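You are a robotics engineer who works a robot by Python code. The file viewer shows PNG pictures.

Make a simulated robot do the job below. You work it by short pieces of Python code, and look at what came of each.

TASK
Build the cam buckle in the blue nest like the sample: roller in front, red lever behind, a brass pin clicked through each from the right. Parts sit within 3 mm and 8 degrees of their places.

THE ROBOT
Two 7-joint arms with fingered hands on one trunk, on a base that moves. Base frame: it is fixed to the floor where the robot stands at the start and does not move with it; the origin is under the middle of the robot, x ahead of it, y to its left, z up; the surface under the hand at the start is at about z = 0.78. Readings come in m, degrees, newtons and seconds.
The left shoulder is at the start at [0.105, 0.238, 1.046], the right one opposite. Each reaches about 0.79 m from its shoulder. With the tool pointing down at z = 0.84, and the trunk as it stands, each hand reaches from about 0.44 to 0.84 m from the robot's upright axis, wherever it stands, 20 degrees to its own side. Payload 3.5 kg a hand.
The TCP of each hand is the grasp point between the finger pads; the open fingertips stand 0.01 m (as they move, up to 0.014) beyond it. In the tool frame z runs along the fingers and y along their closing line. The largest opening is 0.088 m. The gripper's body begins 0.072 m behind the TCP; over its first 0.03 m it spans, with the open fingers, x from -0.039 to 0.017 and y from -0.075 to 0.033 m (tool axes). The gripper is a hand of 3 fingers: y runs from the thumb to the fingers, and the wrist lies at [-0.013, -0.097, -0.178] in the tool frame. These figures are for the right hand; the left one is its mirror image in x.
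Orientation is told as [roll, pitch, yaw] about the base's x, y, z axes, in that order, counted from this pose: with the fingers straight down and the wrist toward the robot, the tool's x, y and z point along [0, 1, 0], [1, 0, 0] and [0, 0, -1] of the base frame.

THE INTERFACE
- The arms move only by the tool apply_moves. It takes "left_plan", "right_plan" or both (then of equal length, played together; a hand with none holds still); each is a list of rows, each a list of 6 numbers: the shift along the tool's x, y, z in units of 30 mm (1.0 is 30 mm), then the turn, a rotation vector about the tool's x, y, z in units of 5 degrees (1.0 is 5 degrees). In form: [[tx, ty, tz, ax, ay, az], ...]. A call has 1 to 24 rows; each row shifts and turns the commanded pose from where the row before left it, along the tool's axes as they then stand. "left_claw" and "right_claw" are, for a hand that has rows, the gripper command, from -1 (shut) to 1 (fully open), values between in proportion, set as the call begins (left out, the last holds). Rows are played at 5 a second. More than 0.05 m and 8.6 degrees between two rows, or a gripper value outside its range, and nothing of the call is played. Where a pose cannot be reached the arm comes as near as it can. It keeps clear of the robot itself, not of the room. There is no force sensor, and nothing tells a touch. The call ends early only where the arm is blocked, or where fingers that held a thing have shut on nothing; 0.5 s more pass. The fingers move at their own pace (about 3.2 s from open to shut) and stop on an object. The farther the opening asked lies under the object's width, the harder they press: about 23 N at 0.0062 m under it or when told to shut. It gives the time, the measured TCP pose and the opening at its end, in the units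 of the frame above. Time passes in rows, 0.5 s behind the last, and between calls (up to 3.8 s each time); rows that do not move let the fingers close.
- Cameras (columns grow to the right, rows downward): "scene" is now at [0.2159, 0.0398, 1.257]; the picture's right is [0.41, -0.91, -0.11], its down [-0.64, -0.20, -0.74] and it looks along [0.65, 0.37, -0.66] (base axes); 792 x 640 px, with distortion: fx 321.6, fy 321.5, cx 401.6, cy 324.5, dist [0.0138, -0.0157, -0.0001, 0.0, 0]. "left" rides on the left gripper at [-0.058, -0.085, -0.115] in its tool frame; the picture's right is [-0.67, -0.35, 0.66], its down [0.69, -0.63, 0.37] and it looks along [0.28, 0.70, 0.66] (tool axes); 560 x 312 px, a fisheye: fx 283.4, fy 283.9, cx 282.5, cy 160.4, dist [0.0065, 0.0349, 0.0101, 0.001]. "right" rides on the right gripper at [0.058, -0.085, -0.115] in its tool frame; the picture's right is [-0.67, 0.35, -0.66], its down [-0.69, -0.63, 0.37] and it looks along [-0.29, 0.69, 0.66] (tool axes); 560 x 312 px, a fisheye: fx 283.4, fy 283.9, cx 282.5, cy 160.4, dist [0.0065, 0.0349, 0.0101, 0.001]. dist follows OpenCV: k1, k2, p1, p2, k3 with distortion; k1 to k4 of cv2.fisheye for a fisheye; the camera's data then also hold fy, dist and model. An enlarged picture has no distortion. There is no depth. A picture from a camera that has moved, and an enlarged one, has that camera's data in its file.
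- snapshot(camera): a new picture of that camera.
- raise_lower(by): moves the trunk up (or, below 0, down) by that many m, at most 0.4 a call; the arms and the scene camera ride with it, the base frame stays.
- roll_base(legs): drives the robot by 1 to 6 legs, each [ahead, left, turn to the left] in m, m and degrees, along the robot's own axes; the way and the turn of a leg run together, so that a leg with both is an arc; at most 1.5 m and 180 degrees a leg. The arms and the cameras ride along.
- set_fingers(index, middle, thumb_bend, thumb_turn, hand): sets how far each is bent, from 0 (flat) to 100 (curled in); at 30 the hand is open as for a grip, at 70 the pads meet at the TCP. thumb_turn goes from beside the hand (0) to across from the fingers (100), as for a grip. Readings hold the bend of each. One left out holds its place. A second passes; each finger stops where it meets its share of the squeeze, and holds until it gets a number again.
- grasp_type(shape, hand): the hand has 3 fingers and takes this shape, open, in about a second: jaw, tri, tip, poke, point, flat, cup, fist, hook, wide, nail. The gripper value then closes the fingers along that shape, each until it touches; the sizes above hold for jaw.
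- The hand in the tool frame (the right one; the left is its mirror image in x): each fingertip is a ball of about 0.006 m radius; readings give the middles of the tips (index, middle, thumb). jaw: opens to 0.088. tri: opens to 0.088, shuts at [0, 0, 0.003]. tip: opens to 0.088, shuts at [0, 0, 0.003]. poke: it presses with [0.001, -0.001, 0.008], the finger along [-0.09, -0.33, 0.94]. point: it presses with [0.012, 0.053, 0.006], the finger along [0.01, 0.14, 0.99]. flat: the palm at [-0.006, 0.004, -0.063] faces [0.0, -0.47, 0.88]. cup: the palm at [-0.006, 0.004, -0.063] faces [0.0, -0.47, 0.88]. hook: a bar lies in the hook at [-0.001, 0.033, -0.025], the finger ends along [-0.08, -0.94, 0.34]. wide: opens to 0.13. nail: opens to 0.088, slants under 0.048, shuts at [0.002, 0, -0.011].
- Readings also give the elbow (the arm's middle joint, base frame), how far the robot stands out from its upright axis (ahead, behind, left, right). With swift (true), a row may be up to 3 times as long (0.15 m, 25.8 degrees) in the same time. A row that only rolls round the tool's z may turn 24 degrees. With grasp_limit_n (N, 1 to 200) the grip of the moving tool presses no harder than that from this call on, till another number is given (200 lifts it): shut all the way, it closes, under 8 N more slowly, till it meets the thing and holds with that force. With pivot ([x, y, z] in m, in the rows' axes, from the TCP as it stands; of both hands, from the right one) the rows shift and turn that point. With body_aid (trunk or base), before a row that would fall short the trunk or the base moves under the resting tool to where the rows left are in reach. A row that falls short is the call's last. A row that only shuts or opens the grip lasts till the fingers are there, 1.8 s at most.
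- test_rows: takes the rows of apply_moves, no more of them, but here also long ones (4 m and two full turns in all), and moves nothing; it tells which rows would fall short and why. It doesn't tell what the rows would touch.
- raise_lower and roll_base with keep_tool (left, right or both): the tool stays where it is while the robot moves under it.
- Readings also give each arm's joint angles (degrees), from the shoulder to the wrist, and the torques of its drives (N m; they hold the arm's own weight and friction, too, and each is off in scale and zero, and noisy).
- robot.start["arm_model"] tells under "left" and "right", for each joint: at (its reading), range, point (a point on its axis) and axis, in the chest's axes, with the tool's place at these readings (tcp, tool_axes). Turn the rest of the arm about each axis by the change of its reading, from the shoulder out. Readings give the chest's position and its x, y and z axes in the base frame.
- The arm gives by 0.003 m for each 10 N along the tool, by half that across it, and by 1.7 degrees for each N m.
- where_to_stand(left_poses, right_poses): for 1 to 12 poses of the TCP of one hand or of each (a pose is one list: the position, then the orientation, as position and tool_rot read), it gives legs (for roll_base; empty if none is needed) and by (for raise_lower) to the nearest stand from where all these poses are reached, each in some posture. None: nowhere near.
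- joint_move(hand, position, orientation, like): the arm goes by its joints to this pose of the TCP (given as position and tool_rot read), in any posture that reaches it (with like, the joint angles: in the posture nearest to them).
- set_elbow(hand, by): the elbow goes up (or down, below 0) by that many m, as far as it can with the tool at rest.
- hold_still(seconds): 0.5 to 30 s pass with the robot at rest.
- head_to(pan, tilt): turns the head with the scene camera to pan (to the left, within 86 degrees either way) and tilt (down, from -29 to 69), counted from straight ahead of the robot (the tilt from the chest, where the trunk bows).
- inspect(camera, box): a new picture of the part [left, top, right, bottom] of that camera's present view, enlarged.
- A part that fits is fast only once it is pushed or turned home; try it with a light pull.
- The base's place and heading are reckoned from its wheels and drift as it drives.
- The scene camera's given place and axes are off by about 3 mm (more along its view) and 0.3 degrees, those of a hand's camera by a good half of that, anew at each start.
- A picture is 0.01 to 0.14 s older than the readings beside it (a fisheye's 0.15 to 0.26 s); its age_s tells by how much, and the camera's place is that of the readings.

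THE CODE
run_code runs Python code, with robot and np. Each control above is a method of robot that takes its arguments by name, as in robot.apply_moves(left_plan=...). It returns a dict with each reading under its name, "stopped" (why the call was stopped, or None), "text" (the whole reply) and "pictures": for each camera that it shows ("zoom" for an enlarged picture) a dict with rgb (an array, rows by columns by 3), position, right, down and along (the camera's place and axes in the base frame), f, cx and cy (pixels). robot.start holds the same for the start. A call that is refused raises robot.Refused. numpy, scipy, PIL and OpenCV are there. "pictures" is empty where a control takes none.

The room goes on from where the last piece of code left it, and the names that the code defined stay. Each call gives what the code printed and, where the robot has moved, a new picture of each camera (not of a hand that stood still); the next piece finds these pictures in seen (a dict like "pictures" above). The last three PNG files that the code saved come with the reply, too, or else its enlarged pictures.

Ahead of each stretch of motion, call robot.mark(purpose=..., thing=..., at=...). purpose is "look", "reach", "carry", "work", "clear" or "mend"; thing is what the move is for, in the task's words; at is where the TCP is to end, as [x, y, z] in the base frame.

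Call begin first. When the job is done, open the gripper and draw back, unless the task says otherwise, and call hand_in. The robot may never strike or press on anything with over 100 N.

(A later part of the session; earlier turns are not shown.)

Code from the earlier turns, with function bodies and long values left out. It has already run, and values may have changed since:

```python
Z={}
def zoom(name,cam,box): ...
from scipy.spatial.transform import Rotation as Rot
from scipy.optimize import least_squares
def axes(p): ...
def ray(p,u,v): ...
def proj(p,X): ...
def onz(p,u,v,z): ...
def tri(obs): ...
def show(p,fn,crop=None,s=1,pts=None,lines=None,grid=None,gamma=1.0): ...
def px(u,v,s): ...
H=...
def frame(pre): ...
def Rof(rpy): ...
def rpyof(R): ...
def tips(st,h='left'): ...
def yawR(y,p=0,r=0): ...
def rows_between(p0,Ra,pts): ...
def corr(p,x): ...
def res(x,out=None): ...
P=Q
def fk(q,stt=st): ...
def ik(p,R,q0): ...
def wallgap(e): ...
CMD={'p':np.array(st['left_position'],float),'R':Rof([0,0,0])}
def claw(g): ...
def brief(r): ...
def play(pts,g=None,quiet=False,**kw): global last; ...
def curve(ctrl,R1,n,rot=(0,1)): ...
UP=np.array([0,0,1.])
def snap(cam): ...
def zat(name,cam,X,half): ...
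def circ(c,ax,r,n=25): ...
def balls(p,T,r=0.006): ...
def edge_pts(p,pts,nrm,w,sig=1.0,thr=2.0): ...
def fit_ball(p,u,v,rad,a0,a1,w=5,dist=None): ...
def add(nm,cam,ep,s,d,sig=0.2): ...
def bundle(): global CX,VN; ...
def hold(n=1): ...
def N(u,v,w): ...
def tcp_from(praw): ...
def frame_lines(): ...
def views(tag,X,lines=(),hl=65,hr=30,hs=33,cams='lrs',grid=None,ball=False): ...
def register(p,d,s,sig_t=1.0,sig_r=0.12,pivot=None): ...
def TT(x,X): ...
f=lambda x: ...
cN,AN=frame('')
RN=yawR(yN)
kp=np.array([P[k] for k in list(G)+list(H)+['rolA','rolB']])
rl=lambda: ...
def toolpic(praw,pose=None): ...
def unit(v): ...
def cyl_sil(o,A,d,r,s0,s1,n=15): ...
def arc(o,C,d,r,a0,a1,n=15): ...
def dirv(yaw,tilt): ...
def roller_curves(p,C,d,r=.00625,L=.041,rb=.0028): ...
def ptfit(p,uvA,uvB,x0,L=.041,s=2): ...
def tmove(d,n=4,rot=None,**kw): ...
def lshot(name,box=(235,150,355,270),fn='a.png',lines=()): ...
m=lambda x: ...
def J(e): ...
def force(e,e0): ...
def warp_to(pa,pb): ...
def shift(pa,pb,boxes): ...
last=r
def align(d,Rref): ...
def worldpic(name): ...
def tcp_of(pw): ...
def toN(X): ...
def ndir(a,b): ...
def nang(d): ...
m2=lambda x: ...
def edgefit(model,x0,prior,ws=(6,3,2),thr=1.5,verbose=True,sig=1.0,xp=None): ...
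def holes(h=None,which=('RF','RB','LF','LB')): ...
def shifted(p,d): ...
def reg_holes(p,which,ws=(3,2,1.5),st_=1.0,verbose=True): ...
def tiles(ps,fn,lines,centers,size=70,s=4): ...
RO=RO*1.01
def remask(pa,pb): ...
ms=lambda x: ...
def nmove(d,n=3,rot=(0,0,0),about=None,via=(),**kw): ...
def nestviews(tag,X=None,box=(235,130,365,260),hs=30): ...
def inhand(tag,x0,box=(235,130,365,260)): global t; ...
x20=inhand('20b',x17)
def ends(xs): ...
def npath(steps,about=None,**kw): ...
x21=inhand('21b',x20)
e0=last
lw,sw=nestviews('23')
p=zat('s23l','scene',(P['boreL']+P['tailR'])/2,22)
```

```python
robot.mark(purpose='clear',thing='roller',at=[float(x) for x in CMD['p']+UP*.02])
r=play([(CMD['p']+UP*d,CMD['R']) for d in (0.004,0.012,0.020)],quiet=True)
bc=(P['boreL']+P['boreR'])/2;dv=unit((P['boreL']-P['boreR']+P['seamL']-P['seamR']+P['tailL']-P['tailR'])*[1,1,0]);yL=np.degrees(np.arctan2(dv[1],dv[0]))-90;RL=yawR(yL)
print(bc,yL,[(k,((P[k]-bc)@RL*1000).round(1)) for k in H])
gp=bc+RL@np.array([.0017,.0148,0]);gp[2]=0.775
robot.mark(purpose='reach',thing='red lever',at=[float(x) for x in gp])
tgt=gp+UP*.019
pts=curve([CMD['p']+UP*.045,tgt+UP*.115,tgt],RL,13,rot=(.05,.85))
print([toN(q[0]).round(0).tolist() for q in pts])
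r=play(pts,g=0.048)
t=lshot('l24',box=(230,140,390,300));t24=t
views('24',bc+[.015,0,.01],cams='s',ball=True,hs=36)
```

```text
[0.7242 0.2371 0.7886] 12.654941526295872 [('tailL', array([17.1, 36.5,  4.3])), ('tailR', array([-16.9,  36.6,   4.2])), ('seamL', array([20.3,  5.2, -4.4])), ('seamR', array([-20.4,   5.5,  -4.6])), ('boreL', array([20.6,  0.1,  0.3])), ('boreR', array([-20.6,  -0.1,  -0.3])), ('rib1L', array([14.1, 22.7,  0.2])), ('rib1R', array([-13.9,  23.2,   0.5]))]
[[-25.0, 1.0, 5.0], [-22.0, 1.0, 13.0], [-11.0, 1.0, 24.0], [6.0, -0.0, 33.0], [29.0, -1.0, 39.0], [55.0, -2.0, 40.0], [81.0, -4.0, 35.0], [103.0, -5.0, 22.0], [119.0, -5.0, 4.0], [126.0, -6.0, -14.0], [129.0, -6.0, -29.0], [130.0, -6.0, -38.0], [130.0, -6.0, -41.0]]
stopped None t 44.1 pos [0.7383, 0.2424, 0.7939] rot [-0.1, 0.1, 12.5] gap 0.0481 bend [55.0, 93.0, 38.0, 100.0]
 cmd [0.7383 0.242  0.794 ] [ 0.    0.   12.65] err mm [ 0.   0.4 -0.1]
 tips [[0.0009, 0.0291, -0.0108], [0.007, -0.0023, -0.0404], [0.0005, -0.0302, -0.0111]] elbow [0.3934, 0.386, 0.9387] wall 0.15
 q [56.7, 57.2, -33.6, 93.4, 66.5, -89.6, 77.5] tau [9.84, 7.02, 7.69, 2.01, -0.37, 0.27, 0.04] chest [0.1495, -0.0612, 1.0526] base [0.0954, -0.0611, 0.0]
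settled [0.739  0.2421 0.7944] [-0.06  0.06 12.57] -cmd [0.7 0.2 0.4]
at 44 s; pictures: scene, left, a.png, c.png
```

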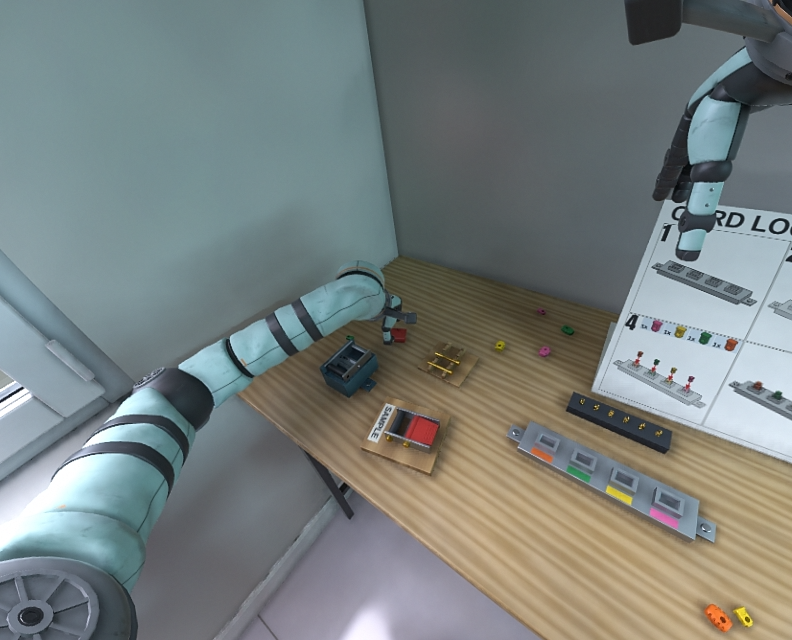

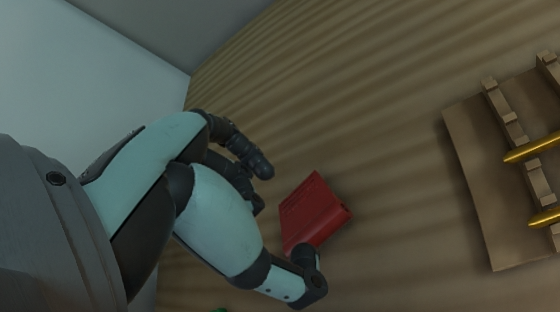

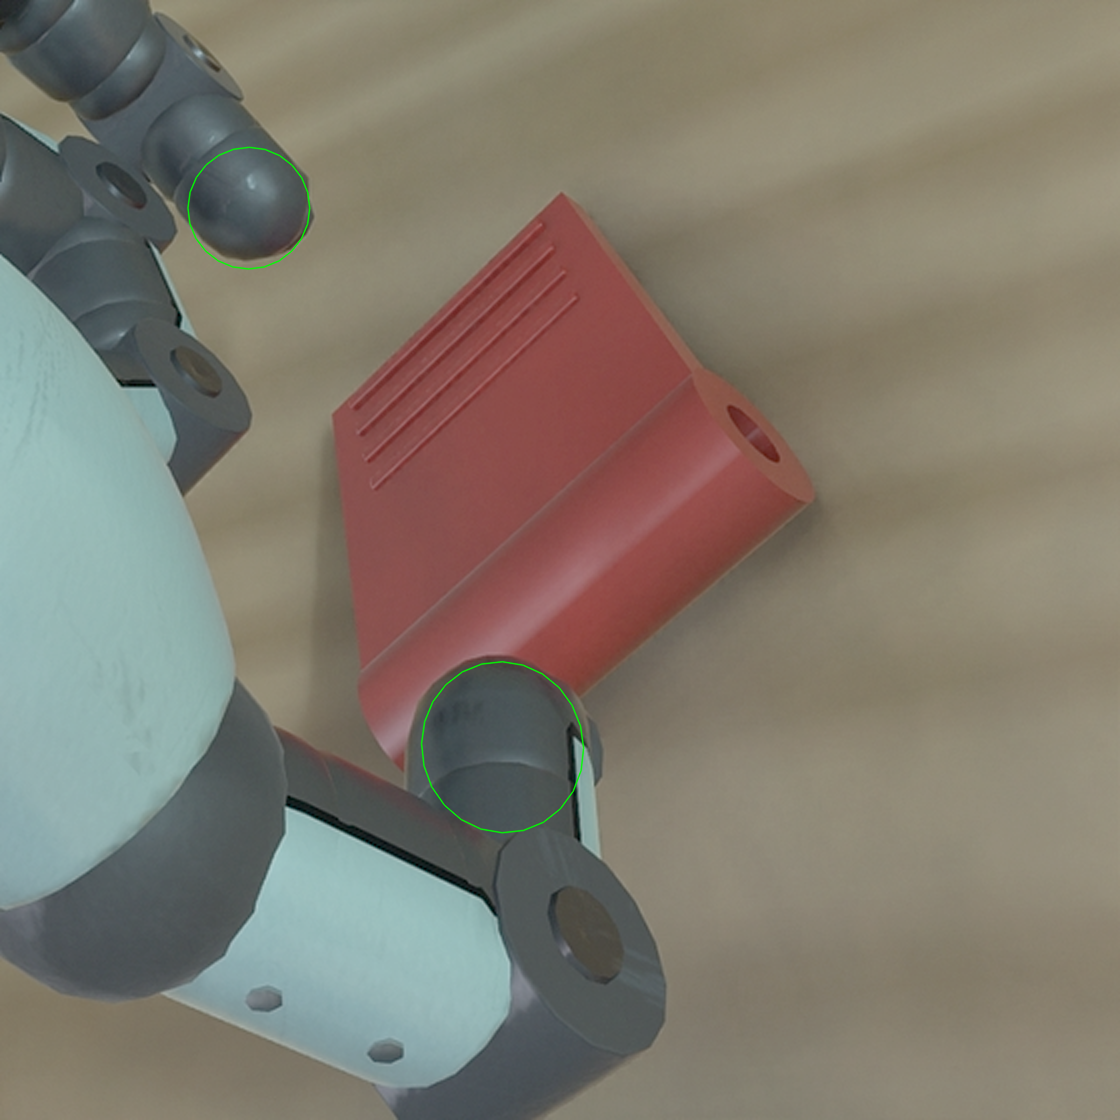

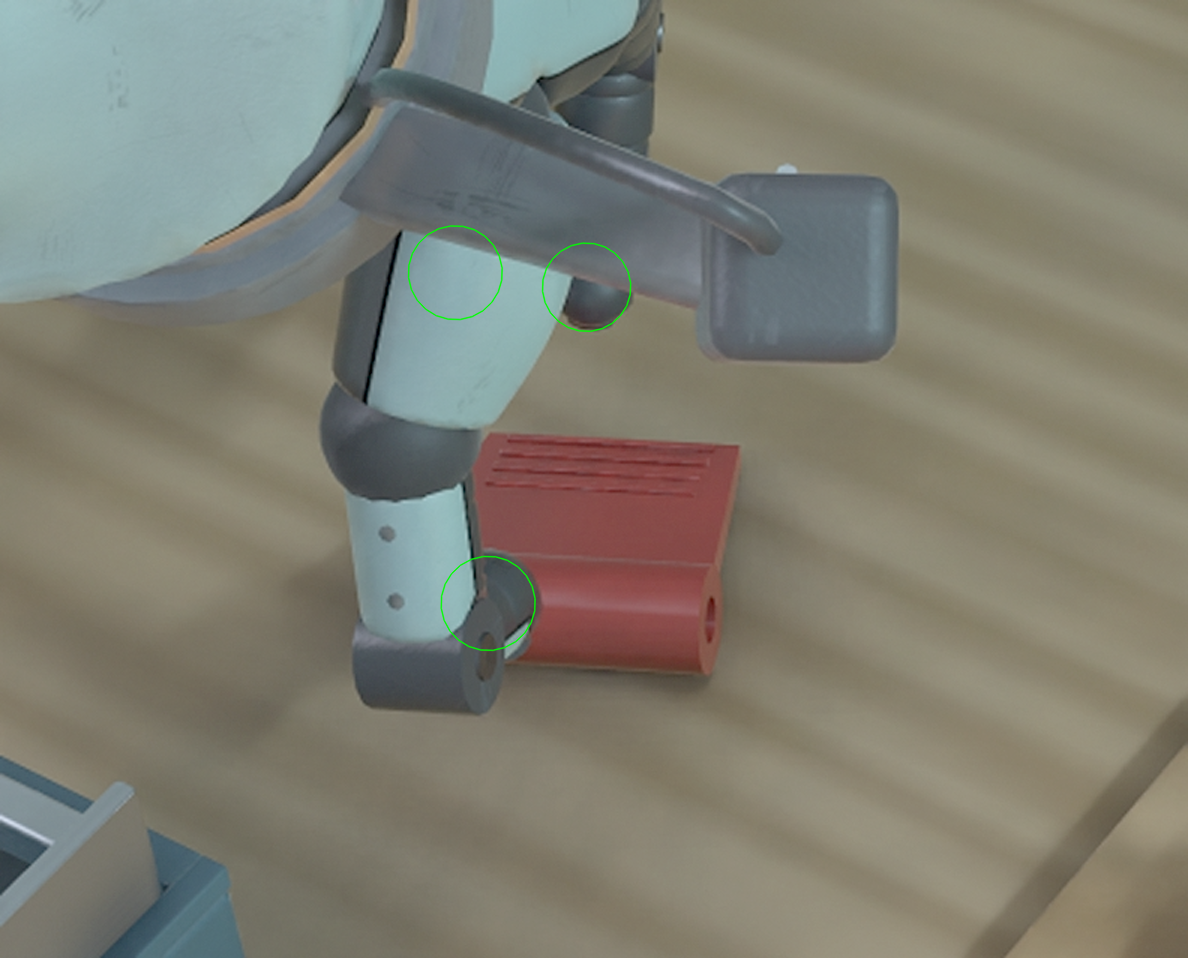

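```python
LS=np.array([7.0,41.2,3.0,17.0,36.55,4.25,40.0])
def lever_curves(p,C,R,S_=None):
    r_,W,rb,tw,ty,tz,sa=LS if S_ is None else S_
    T=lambda *v:C+R@np.array(v)/1000;o=p['position'];d=R[:,0];A=T(-W/2,0,0);Bq=T(W/2,0,0)
    sy,sz=r_*np.cos(np.radians(sa)),-r_*np.sin(np.radians(sa))
    seg=lambda a,b,n=16:a+np.outer(np.linspace(.06,.94,n),b-a)
    sil=cyl_sil(o,A,d,r_/1000,.002,W/1000-.002,22);sil=min(sil,key=lambda c:(c[0]-C)@R[:,1])
    ar=lambda x,rr,a0,a1,n:np.array([T(x,rr*np.cos(a),-rr*np.sin(a)) for a in np.radians(np.linspace(a0,a1,n))])
    return [sil,seg(T(-tw,ty,tz),T(tw,ty,tz),20),seg(T(tw,ty,tz),T(W/2,sy,sz)),seg(T(-tw,ty,tz),T(-W/2,sy,sz)),ar(-W/2,r_,50,370,30),ar(-W/2,rb,0,340,18),ar(W/2,r_,55,190,12)]
def lev_pts(C,R):
    r_,W,rb,tw,ty,tz,sa=LS;sy,sz=r_*np.cos(np.radians(sa)),-r_*np.sin(np.radians(sa))
    return {k:C+R@np.array(v)/1000 for k,v in {'tailL':(tw,ty,tz),'tailR':(-tw,ty,tz),'seamL':(W/2,sy,sz),'seamR':(-W/2,sy,sz),'boreR':(-W/2,0,0)}.items()}
RV=lambda w:Rot.from_rotvec(w,degrees=True).as_matrix()
def lev_pnp(p,d,x0,prior,s=2):
    f=lambda x:np.r_[np.concatenate([proj(p,lev_pts(x[:3]/1000,RV(x[3:6]))[k])[0]-px(*uv,s) for k,uv in d.items()]),(x-x0)/prior]
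    x=least_squares(f,x0).x;print('pnp',x.round(2),f(x)[:-6].round(1));return x
xl=lev_pnp(t24,{'tailL':(332,415),'tailR':(562,192),'seamL':(362,671),'seamR':(694,372),'boreR':(753,433)},np.array([-1.7,-14.8,5.4,0,0,0]),np.array([3,3,2,.1,.1,2]))
t24['mask']=[np.array([(395,780),(410,700),(460,655),(530,645),(590,690),(620,780),(500,900),(270,800),(270,720)])/2]
ml=lambda x:[(t24,lever_curves(t24,x[:3]/1000,RV(x[3:6]),x[6:]))]
xl=edgefit(ml,np.r_[xl,LS],np.array([3,3,2,.15,.15,2,.5,.15,.5,.15,.2,.3,3]),ws=(5,3,2),thr=1.0)
show(t24,'a.png',s=2,gamma=.6,lines=ml(xl)[0][1])
```

```text
pnp [ -1.83 -13.19   8.55  -0.    -0.    -0.26] [ 0.5 -0.4 -0.4  0.2 -0.7  0.5 -0.2 -0.4  0.6  0.1]
fit [ -1.568 -12.66    9.138  -0.032  -0.051  -0.1     6.941  41.189   2.999
  17.165  36.46    4.004  42.437] sd [0.19 0.28 0.45 0.15 0.12 0.11 0.05 0.13 0.05 0.08 0.17 0.19 1.49] n [(120, 134)] med px 0.04
at 44 s; pictures: a.png
```

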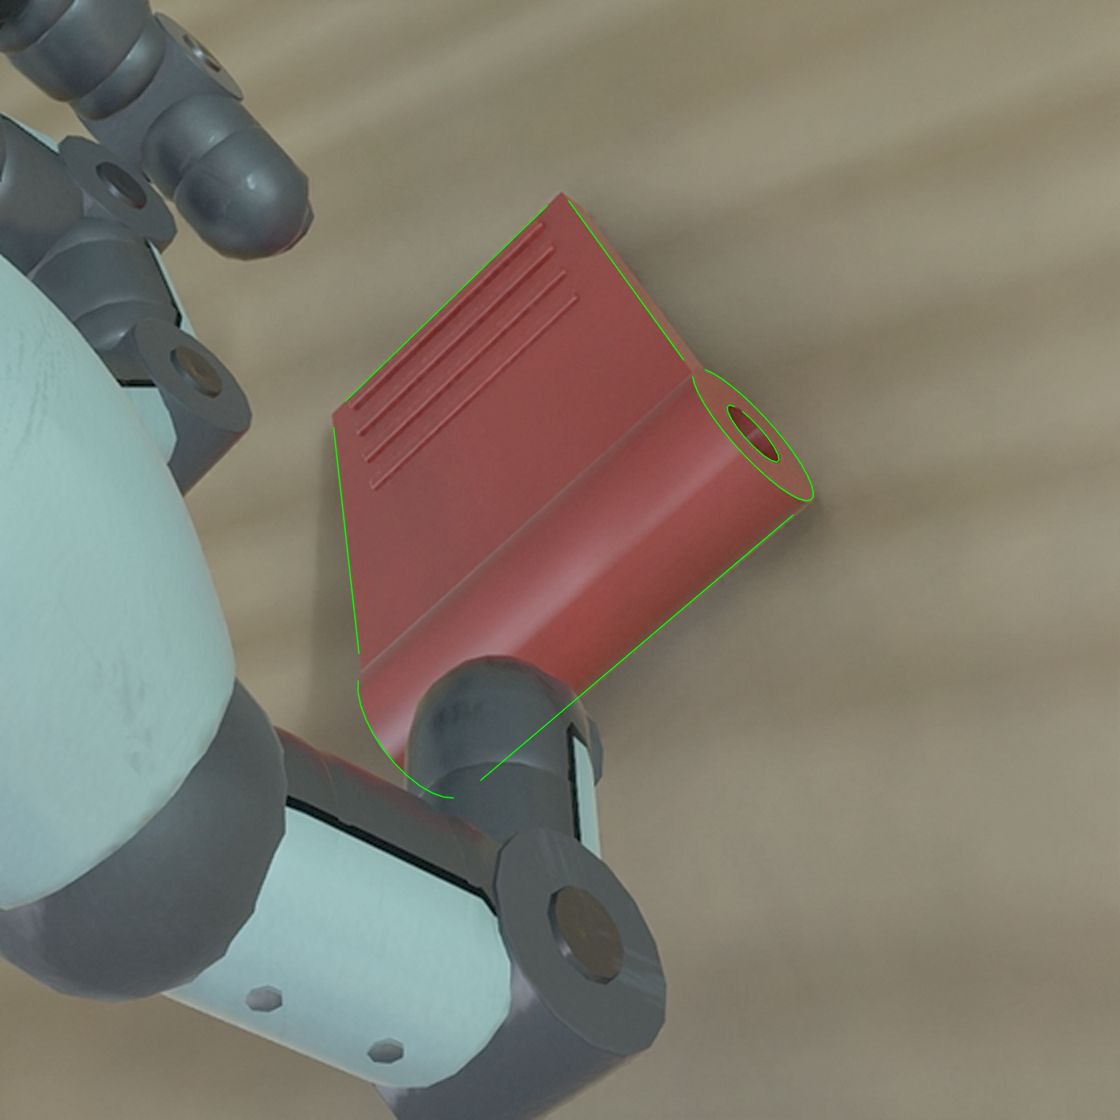

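```python
LS=xl[6:].copy();e0=last
def settle(pts): return pts+[pts[-1]]
tgt=CMD['p']+CMD['R']@np.array([-1.7,0.9,21])/1000
r=play(settle(curve([tgt+UP*.012,tgt],CMD['R'],5)))
print(force(last,e0))
t=lshot('l25',box=(215,135,365,285));t25=t
ml=lambda x:[(t,lever_curves(t,x[:3]/1000,RV(x[3:6])))]
show(t,'a.png',s=2,gamma=.6,lines=ml(xl[:6]-[-1.7,1.5,19.8,0,0,0])[0][1])
```

```text
stopped None t 45.6 pos [0.7385, 0.2404, 0.7768] rot [-0.2, 0.1, 12.5] gap 0.0485 bend [55.0, 93.0, 38.0, 100.0]
 cmd [0.7395 0.2405 0.773 ] [ 0.    0.   12.65] err mm [-1.  -0.1  3.8]
 tips [[0.0009, 0.0291, -0.0108], [0.007, -0.0023, -0.0404], [0.0013, -0.0302, -0.0107]] elbow [0.3926, 0.3802, 0.9271] wall 0.156
 q [55.6, 55.7, -34.3, 91.9, 63.8, -87.2, 76.8] tau [7.61, 6.0, 4.41, 0.91, 0.25, 0.08, 0.0] chest [0.1479, -0.0588, 1.0526] base [0.0954, -0.061, 0.0]
[-0.765  -0.5531 -6.5966]
settled [0.7396 0.2408 0.7764] [-0.23  0.1  12.63] -cmd [0.1 0.3 3.4]
at 46 s; pictures: scene, left, a.png
```

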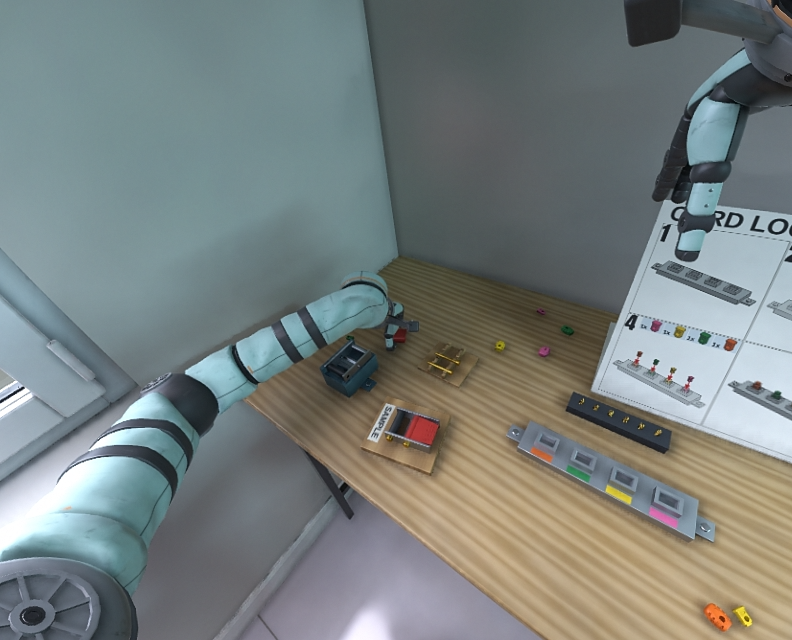

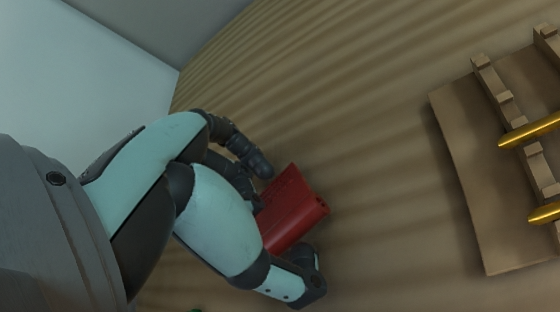

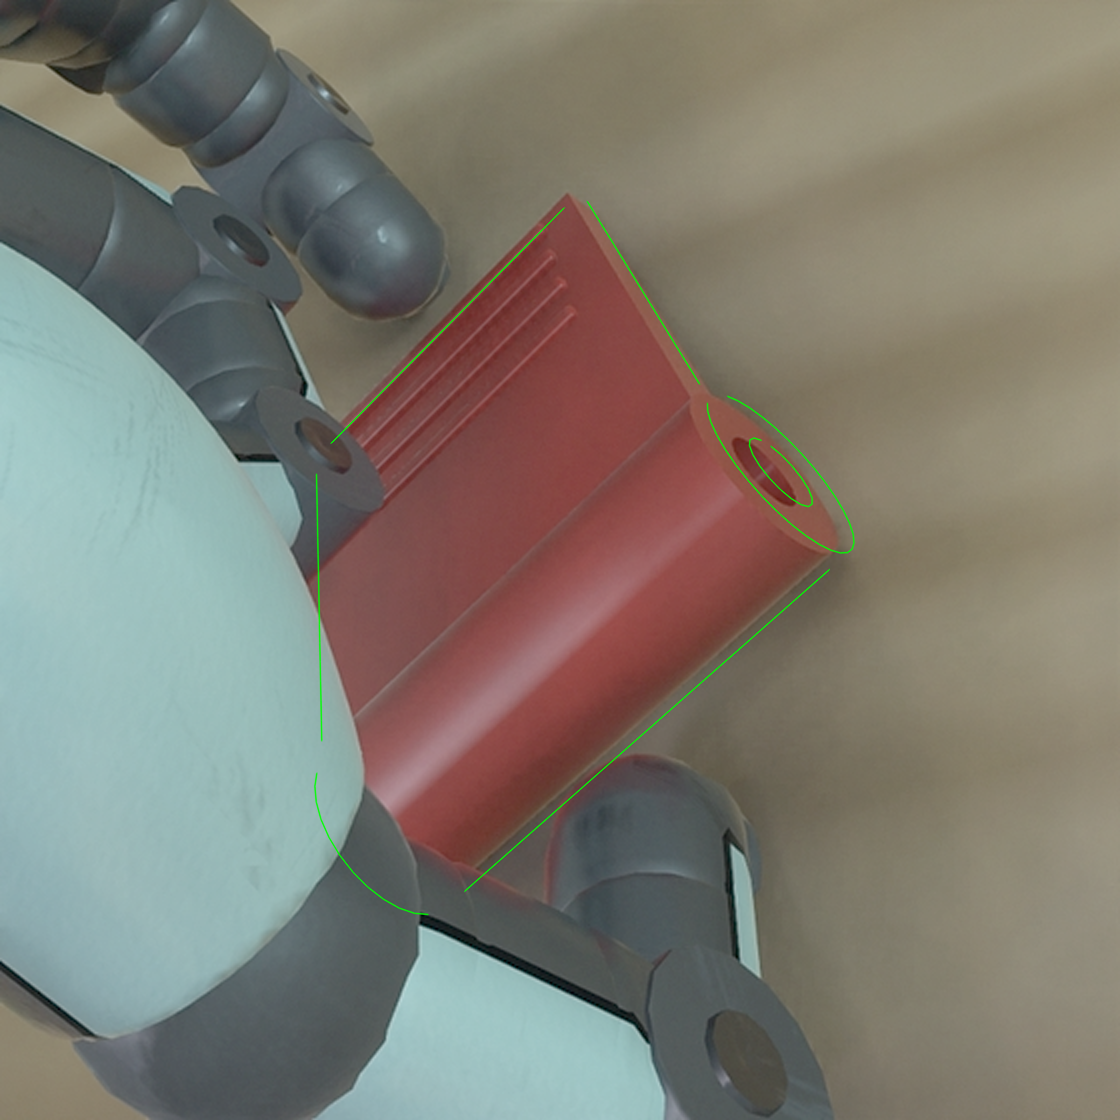

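```python
LM=[np.array([(0,200),(260,370),(345,405),(400,490),(385,520),(320,585),(375,790),(425,835),(560,895),(560,1100),(0,1100)])/2]
t['mask']=LM;PR=np.array([3,3,3,5,5,5.])
x25=lev_pnp(t,{'tailR':(569,193),'seamR':(692,398),'boreR':(764,471)},xl[:6]-[-1.7,1.5,19.8,0,0,0],np.array([3,3,2,.1,.1,1]));x25=edgefit(ml,x25,np.array([3,3,3,.2,.2,2]),ws=(4,2),thr=1)
r=play(hold(1),g=0,grasp_limit_n=5)
t=lshot('l26',box=(215,135,365,285));t26=t;t['mask']=LM
show(t,'a.png',s=2,gamma=.6,lines=ml(x25)[0][1]);print(force(last,e0))
```

```text
pnp [  1.28 -12.95 -10.26  -0.02  -0.05  -0.13] [-0.3 -0.2  0.3  0.3 -0.  -0.1]
fit [  1.324 -12.881 -10.288  -0.126  -0.078  -0.084] sd [0.13 0.24 0.37 0.18 0.13 0.07] n [(101, 134)] med px 0.24
stopped None t 46.9 pos [0.7396, 0.2404, 0.7749] rot [-0.1, -0.1, 12.6] gap 0.0391 bend [62.0, 97.0, 40.0, 100.0]
 cmd [0.7395 0.2405 0.773 ] [ 0.    0.   12.65] err mm [ 0.1 -0.1  1.9]
 tips [[-0.0013, 0.0242, -0.0105], [0.0073, -0.0033, -0.0444], [0.0, -0.0261, -0.0122]] elbow [0.3926, 0.3802, 0.9271] wall 0.156
 q [55.4, 55.8, -34.4, 92.1, 63.4, -87.0, 76.9] tau [8.02, 6.59, 5.71, 1.66, -0.04, 0.19, 0.03] chest [0.1482, -0.0586, 1.0524] base [0.0954, -0.0611, 0.0]
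settled [0.7396 0.2403 0.7759] [-0.09 -0.04 12.67] -cmd [ 0.1 -0.2  2.9]
[-0.1729 -0.3461 -4.1259]
at 47 s; pictures: scene, left, a.png
```

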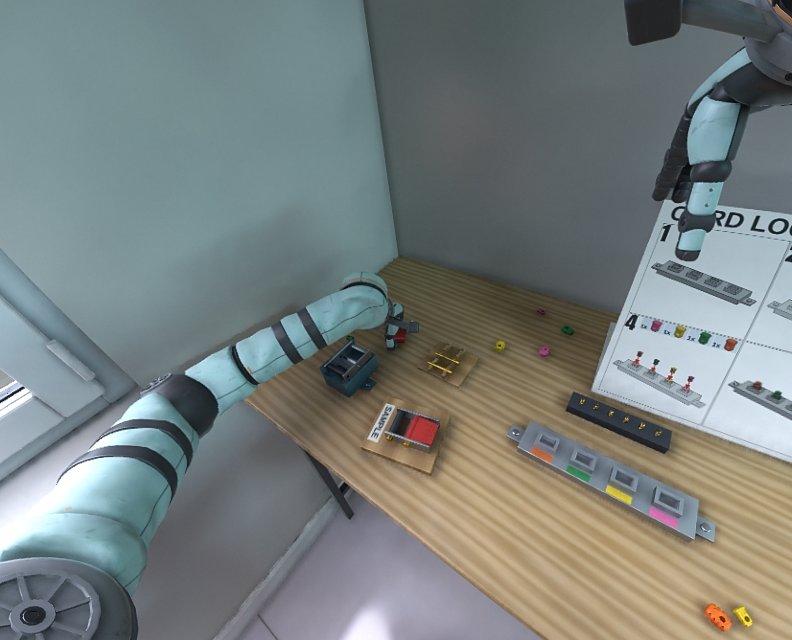

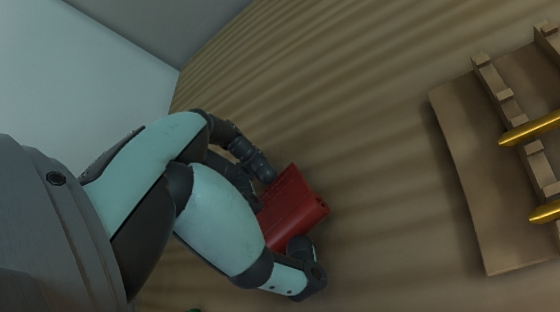

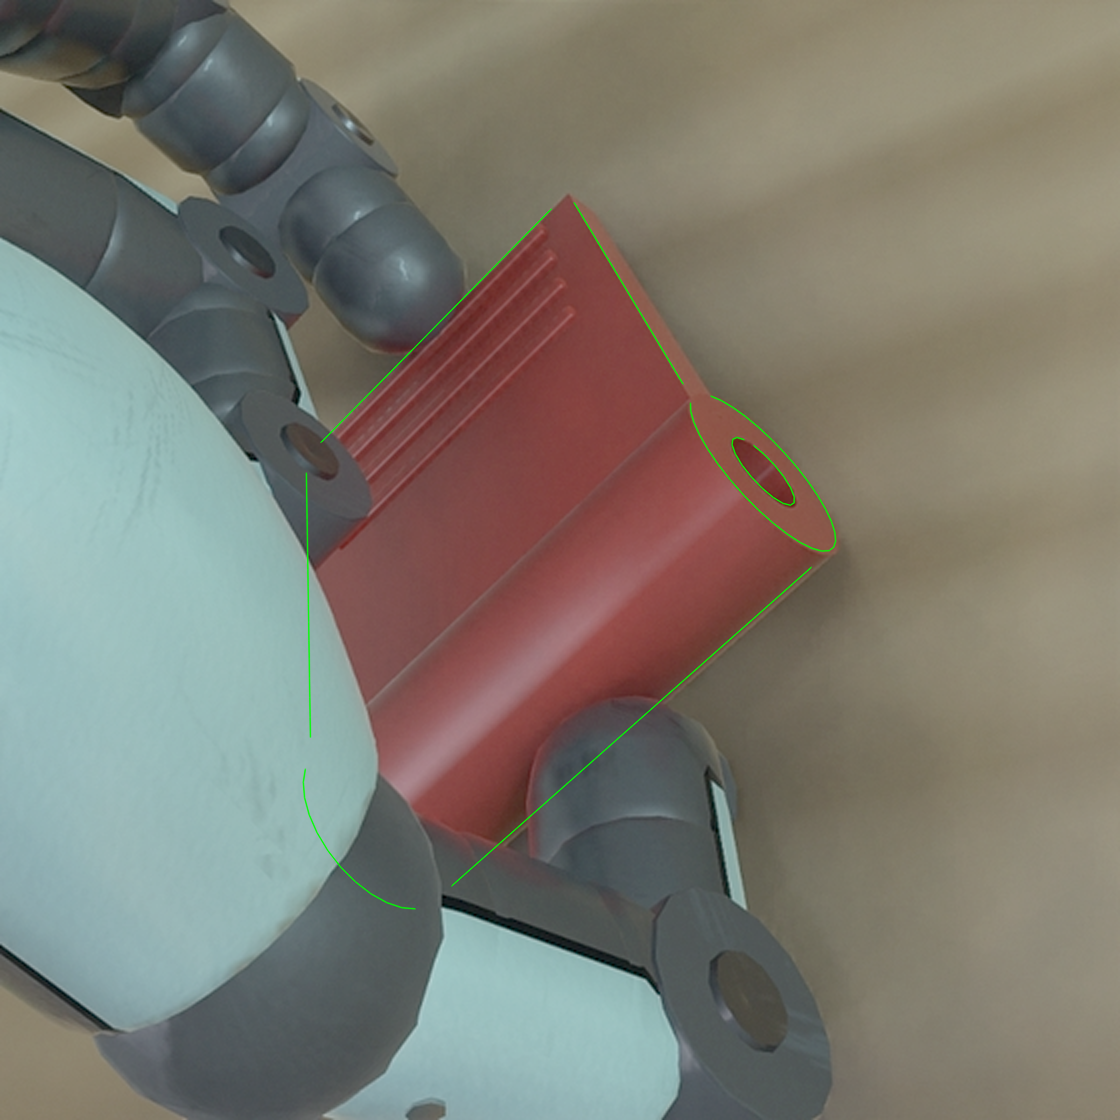

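```python
robot.mark(purpose='carry',thing='red lever',at=[float(x) for x in N(16,0,-13)])
r=play(settle([(CMD['p']+UP*d,CMD['R']) for d in (0.004,0.010,0.015)]))
t=lshot('l27',box=(215,135,365,285));t27=t
LM=[np.array([(0,200),(260,370),(335,410),(385,500),(375,530),(325,575),(390,775),(430,815),(515,840),(530,750),(600,690),(670,690),(740,770),(700,1100),(0,1100)])/2];t['mask']=LM
x27=edgefit(ml,x25,PR,ws=(10,6,4,2),thr=1)
show(t,'a.png',s=2,gamma=.6,lines=ml(x27)[0][1])
views('27',bc+[.015,0,.012],cams='s',hs=30)
```

```text
stopped None t 48.0 pos [0.7389, 0.2411, 0.7893] rot [-0.2, 0.1, 12.5] gap 0.0385 bend [61.0, 99.0, 40.0, 100.0]
 cmd [0.7395 0.2405 0.788 ] [ 0.    0.   12.65] err mm [-0.6  0.6  1.3]
 tips [[-0.0013, 0.0242, -0.0105], [0.0066, -0.0016, -0.048], [-0.0002, -0.0251, -0.0107]] elbow [0.394, 0.3815, 0.9372] wall 0.154
 q [56.5, 56.5, -33.8, 93.0, 65.6, -89.1, 77.5] tau [10.58, 7.59, 7.71, 1.84, -0.29, 0.21, -0.01] chest [0.1488, -0.0587, 1.052] base [0.0954, -0.0611, 0.0]
settled [0.7408 0.2402 0.7896] [-0.14  0.1  12.64] -cmd [ 1.2 -0.3  1.6]
fit [  0.634 -13.454 -11.298   1.66    5.617   0.215] sd [0.23 0.42 0.67 0.34 0.18 0.09] n [(88, 134)] med px 0.21
at 48 s; pictures: scene, left, a.png, c.png
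```

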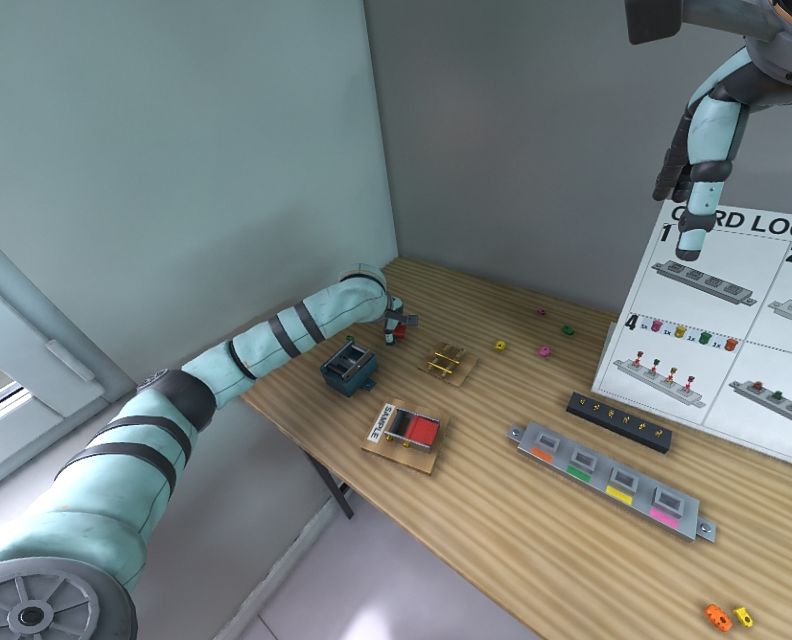

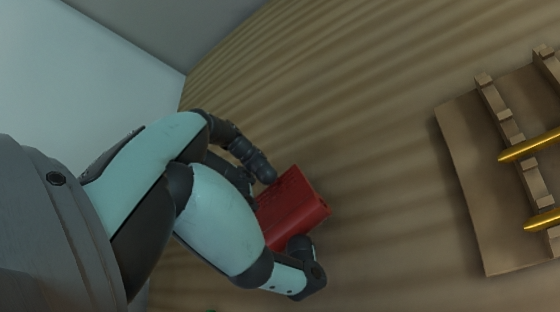

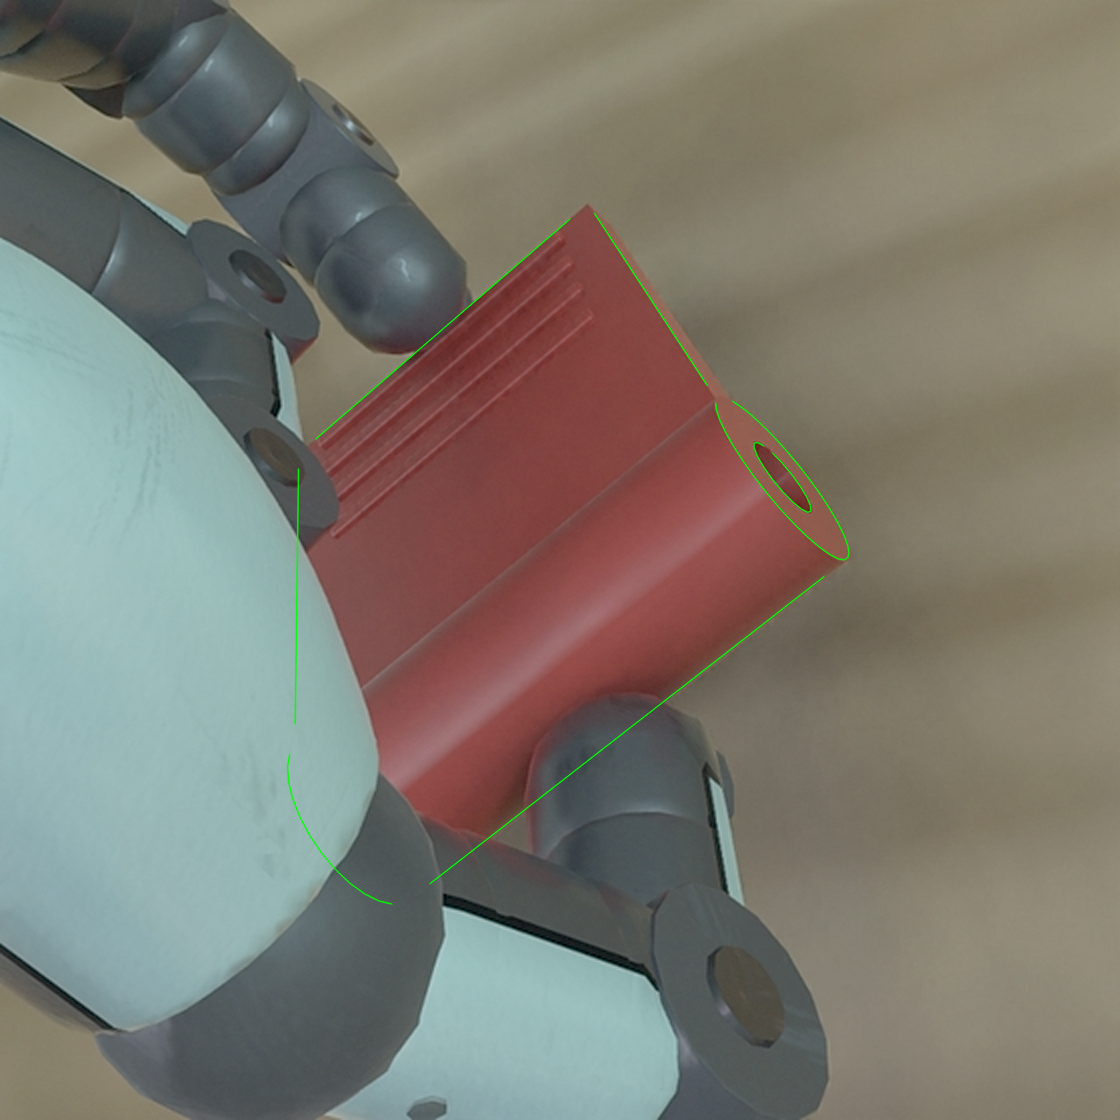

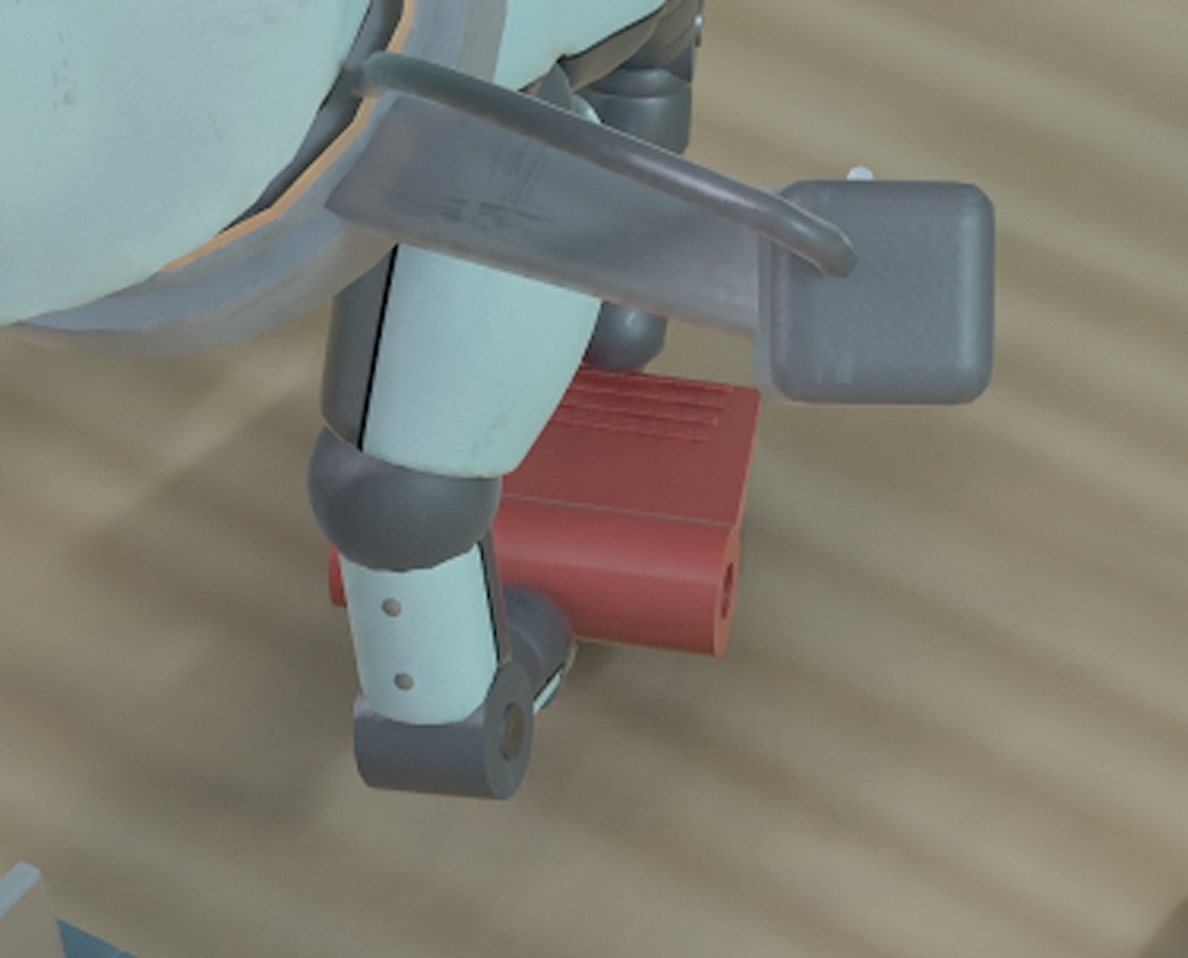

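```python
r=robot.hold_still(seconds=0.8);last=r
t=lshot('l28',box=(215,135,365,285));t28=t;t['mask']=LM
x28=edgefit(ml,x27,PR,ws=(6,4,2),thr=1)
print(shift(t27,t,[(275,95,315,135),(365,210,430,285),(160,45,195,80),(345,465,400,530),(180,140,240,185)]))
def onplane(p,uv,s,ax,val):
    o,d=ray(p,*px(*uv,s));return (o+d*(val/1000-o[ax])/d[ax])*1000
for xx in(-7.5,-8.5,-9.5): print('thumb IP screw',onplane(t27,(746,995),2,0,xx),'index DIP',onplane(t27,(353,123),2,0,xx))
lw=worldpic('l27');sw=Z['s27']
Xb,e=tri([(lw,*px(783,477,2)),(sw,*px(728,589,1.5))]);Xs,e2=tri([(lw,*px(746,995,2)),(sw,*px(514,731,1.5))]);Xt,e3=tri([(lw,*px(588,205,2)),(sw,*px(761,389,1.5))])
print((Xs-Xb)@CMD['R']*1000,(Xt-Xb)@CMD['R']*1000,e,e2,e3,{k:v*1000 for k,v in lev_pts(x28[:3]/1000,RV(x28[3:6])).items()})
p=zoom('tmp','left',[250,155,295,200]);show(p,'a.png',s=1.6,gamma=.6)
```

```text
settled [0.7408 0.2403 0.7895] [-0.11  0.09 12.66] -cmd [ 1.2 -0.2  1.5]
fit [  0.574 -13.57  -11.478   1.745   5.631   0.2  ] sd [0.23 0.41 0.66 0.34 0.17 0.09] n [(88, 134)] med px 0.19
[(array([0., 0.]), 1.0), (array([0., 0.]), 1.0), (array([0., 0.]), 1.0), (array([0., 0.]), 1.0), (array([0., 0.]), 1.0)]
thumb IP screw [ -7.5    -46.1336 -23.2496] index DIP [ -7.5     34.0338 -19.8625]
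thumb IP screw [ -8.5    -46.9292 -25.0886] index DIP [ -8.5     31.6726 -21.7677]
thumb IP screw [ -9.5    -47.7247 -26.9277] index DIP [ -9.5     29.3115 -23.6729]
[ 15.1589 -30.4289  -8.7853] [ 3.269  34.4328  3.1911] [0.58, 0.58] [0.74, 0.74] [0.57, 0.57] {'tailL': array([17.9764, 22.8374, -8.0634]), 'tailR': array([-16.187 ,  22.6663,  -4.697 ]), 'seamL': array([ 20.5992,  -8.2057, -18.0002]), 'seamR': array([-20.3906,  -8.411 , -13.9612]), 'boreR': array([-19.9206, -13.6729,  -9.4589])}
at 49 s; pictures: scene, a.png
```

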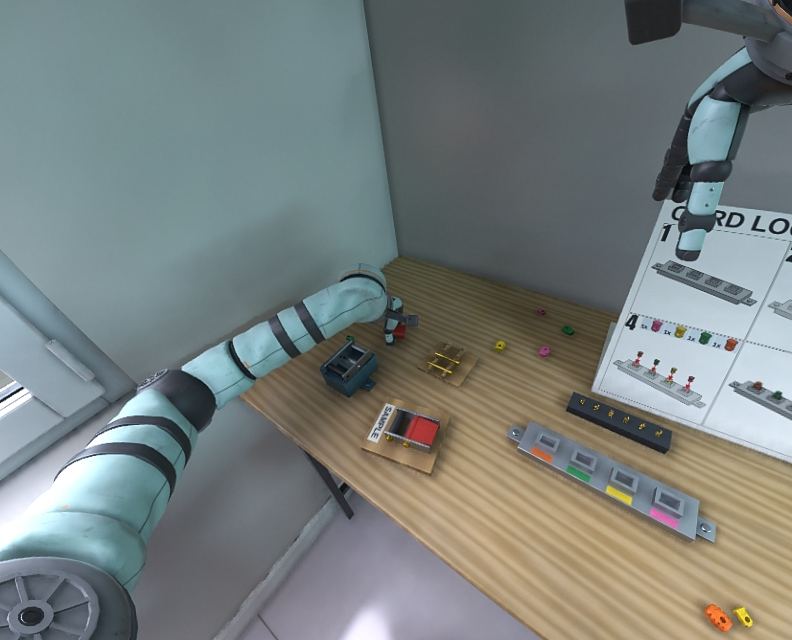

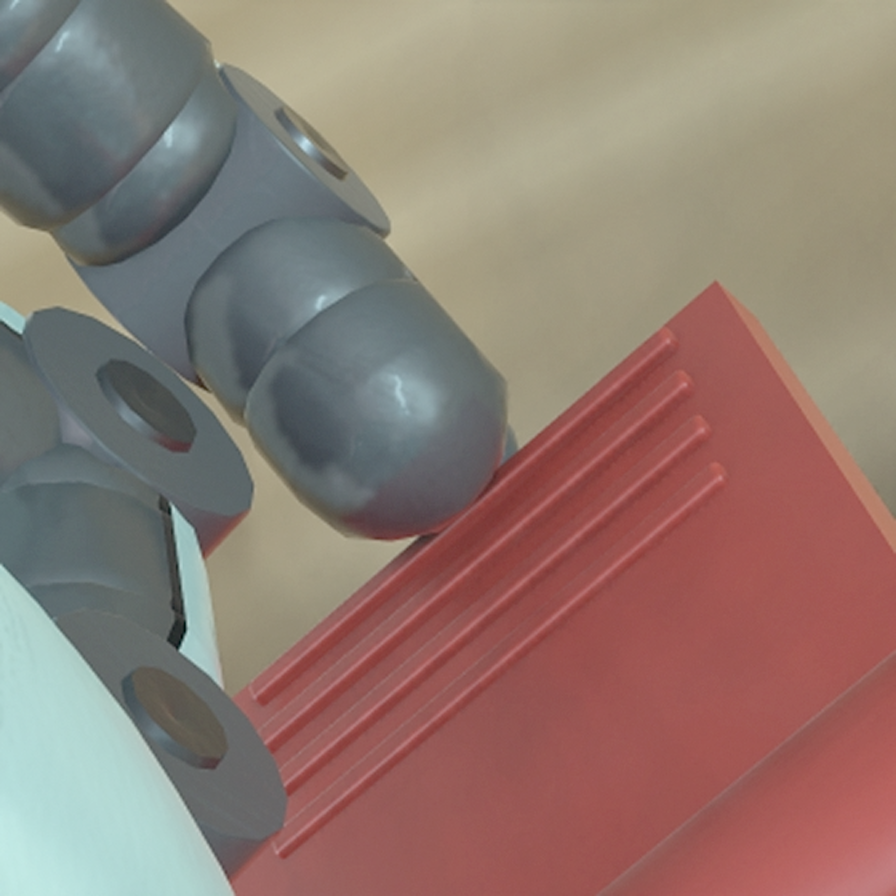

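```python
CMD['p']=CMD['p']+np.array([0,0,.0008])
Rl=RN@RV([0,3.5,0])@RV([-1.75,0,0]);R1=Rl@RV(x28[3:6]).T;tgt=N(1.2,0,13)-R1@(x28[:3]/1000);print(rpyof(R1))
pts=settle(curve([CMD['p']+UP*0.10,tgt+UP*0.045,tgt],R1,16,rot=(0.05,.9)))
print([toN(q[0]).round(0).tolist() for q in pts])
r=play(pts)
LB=(215,135,365,285)
def levhand(tag,x0,ws=(8,5,3,2),extra=()):
    global t
    t=toolpic(Z['l'+tag+'_raw']);t['mask']=LM+list(extra);return edgefit(ml,x0,PR,ws=ws,thr=1)
lw,sw=nestviews('29',X=N(0,0,0),box=LB,hs=33)
x29=levhand('29',x28)
show(lw,'a.png',s=2,gamma=.6,lines=frame_lines());show(sw,'b.png',s=1.5,gamma=.6,lines=frame_lines())
```

```text
[ -2.1385  -3.4937 -12.189 ]
[[131.0, -7.0, -45.0], [131.0, -7.0, -40.0], [130.0, -7.0, -31.0], [128.0, -7.0, -20.0], [124.0, -7.0, -7.0], [116.0, -6.0, 6.0], [104.0, -6.0, 18.0], [89.0, -5.0, 27.0], [72.0, -4.0, 32.0], [56.0, -3.0, 33.0], [40.0, -2.0, 30.0], [28.0, -2.0, 25.0], [20.0, -1.0, 17.0], [16.0, -1.0, 9.0], [16.0, -1.0, 4.0], [15.0, -1.0, 2.0], [15.0, -1.0, 2.0]]
stopped None t 52.3 pos [0.6266, 0.2728, 0.8371] rot [-2.2, -3.4, -12.3] gap 0.0386 bend [61.0, 99.0, 40.0, 100.0]
 cmd [0.6276 0.2711 0.8377] [ -2.14  -3.49 -12.19] err mm [-1.   1.7 -0.6]
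 tips [[-0.0013, 0.0242, -0.0105], [0.0066, -0.0016, -0.048], [-0.0002, -0.0251, -0.0107]] elbow [0.278, 0.4619, 0.9813] wall 0.102
 q [29.5, 78.6, -11.8, 117.0, 82.6, -69.4, 48.9] tau [6.43, 9.19, 7.92, 0.47, -0.18, 0.26, 0.03] chest [0.1483, -0.0583, 1.0515] base [0.0954, -0.061, 0.0]
fit [  0.173 -14.416 -12.574   2.292   8.904  -0.189] sd [0.24 0.43 0.71 0.37 0.16 0.09] n [(88, 134)] med px 0.04
at 52 s; pictures: scene, left, a.png, b.png
```

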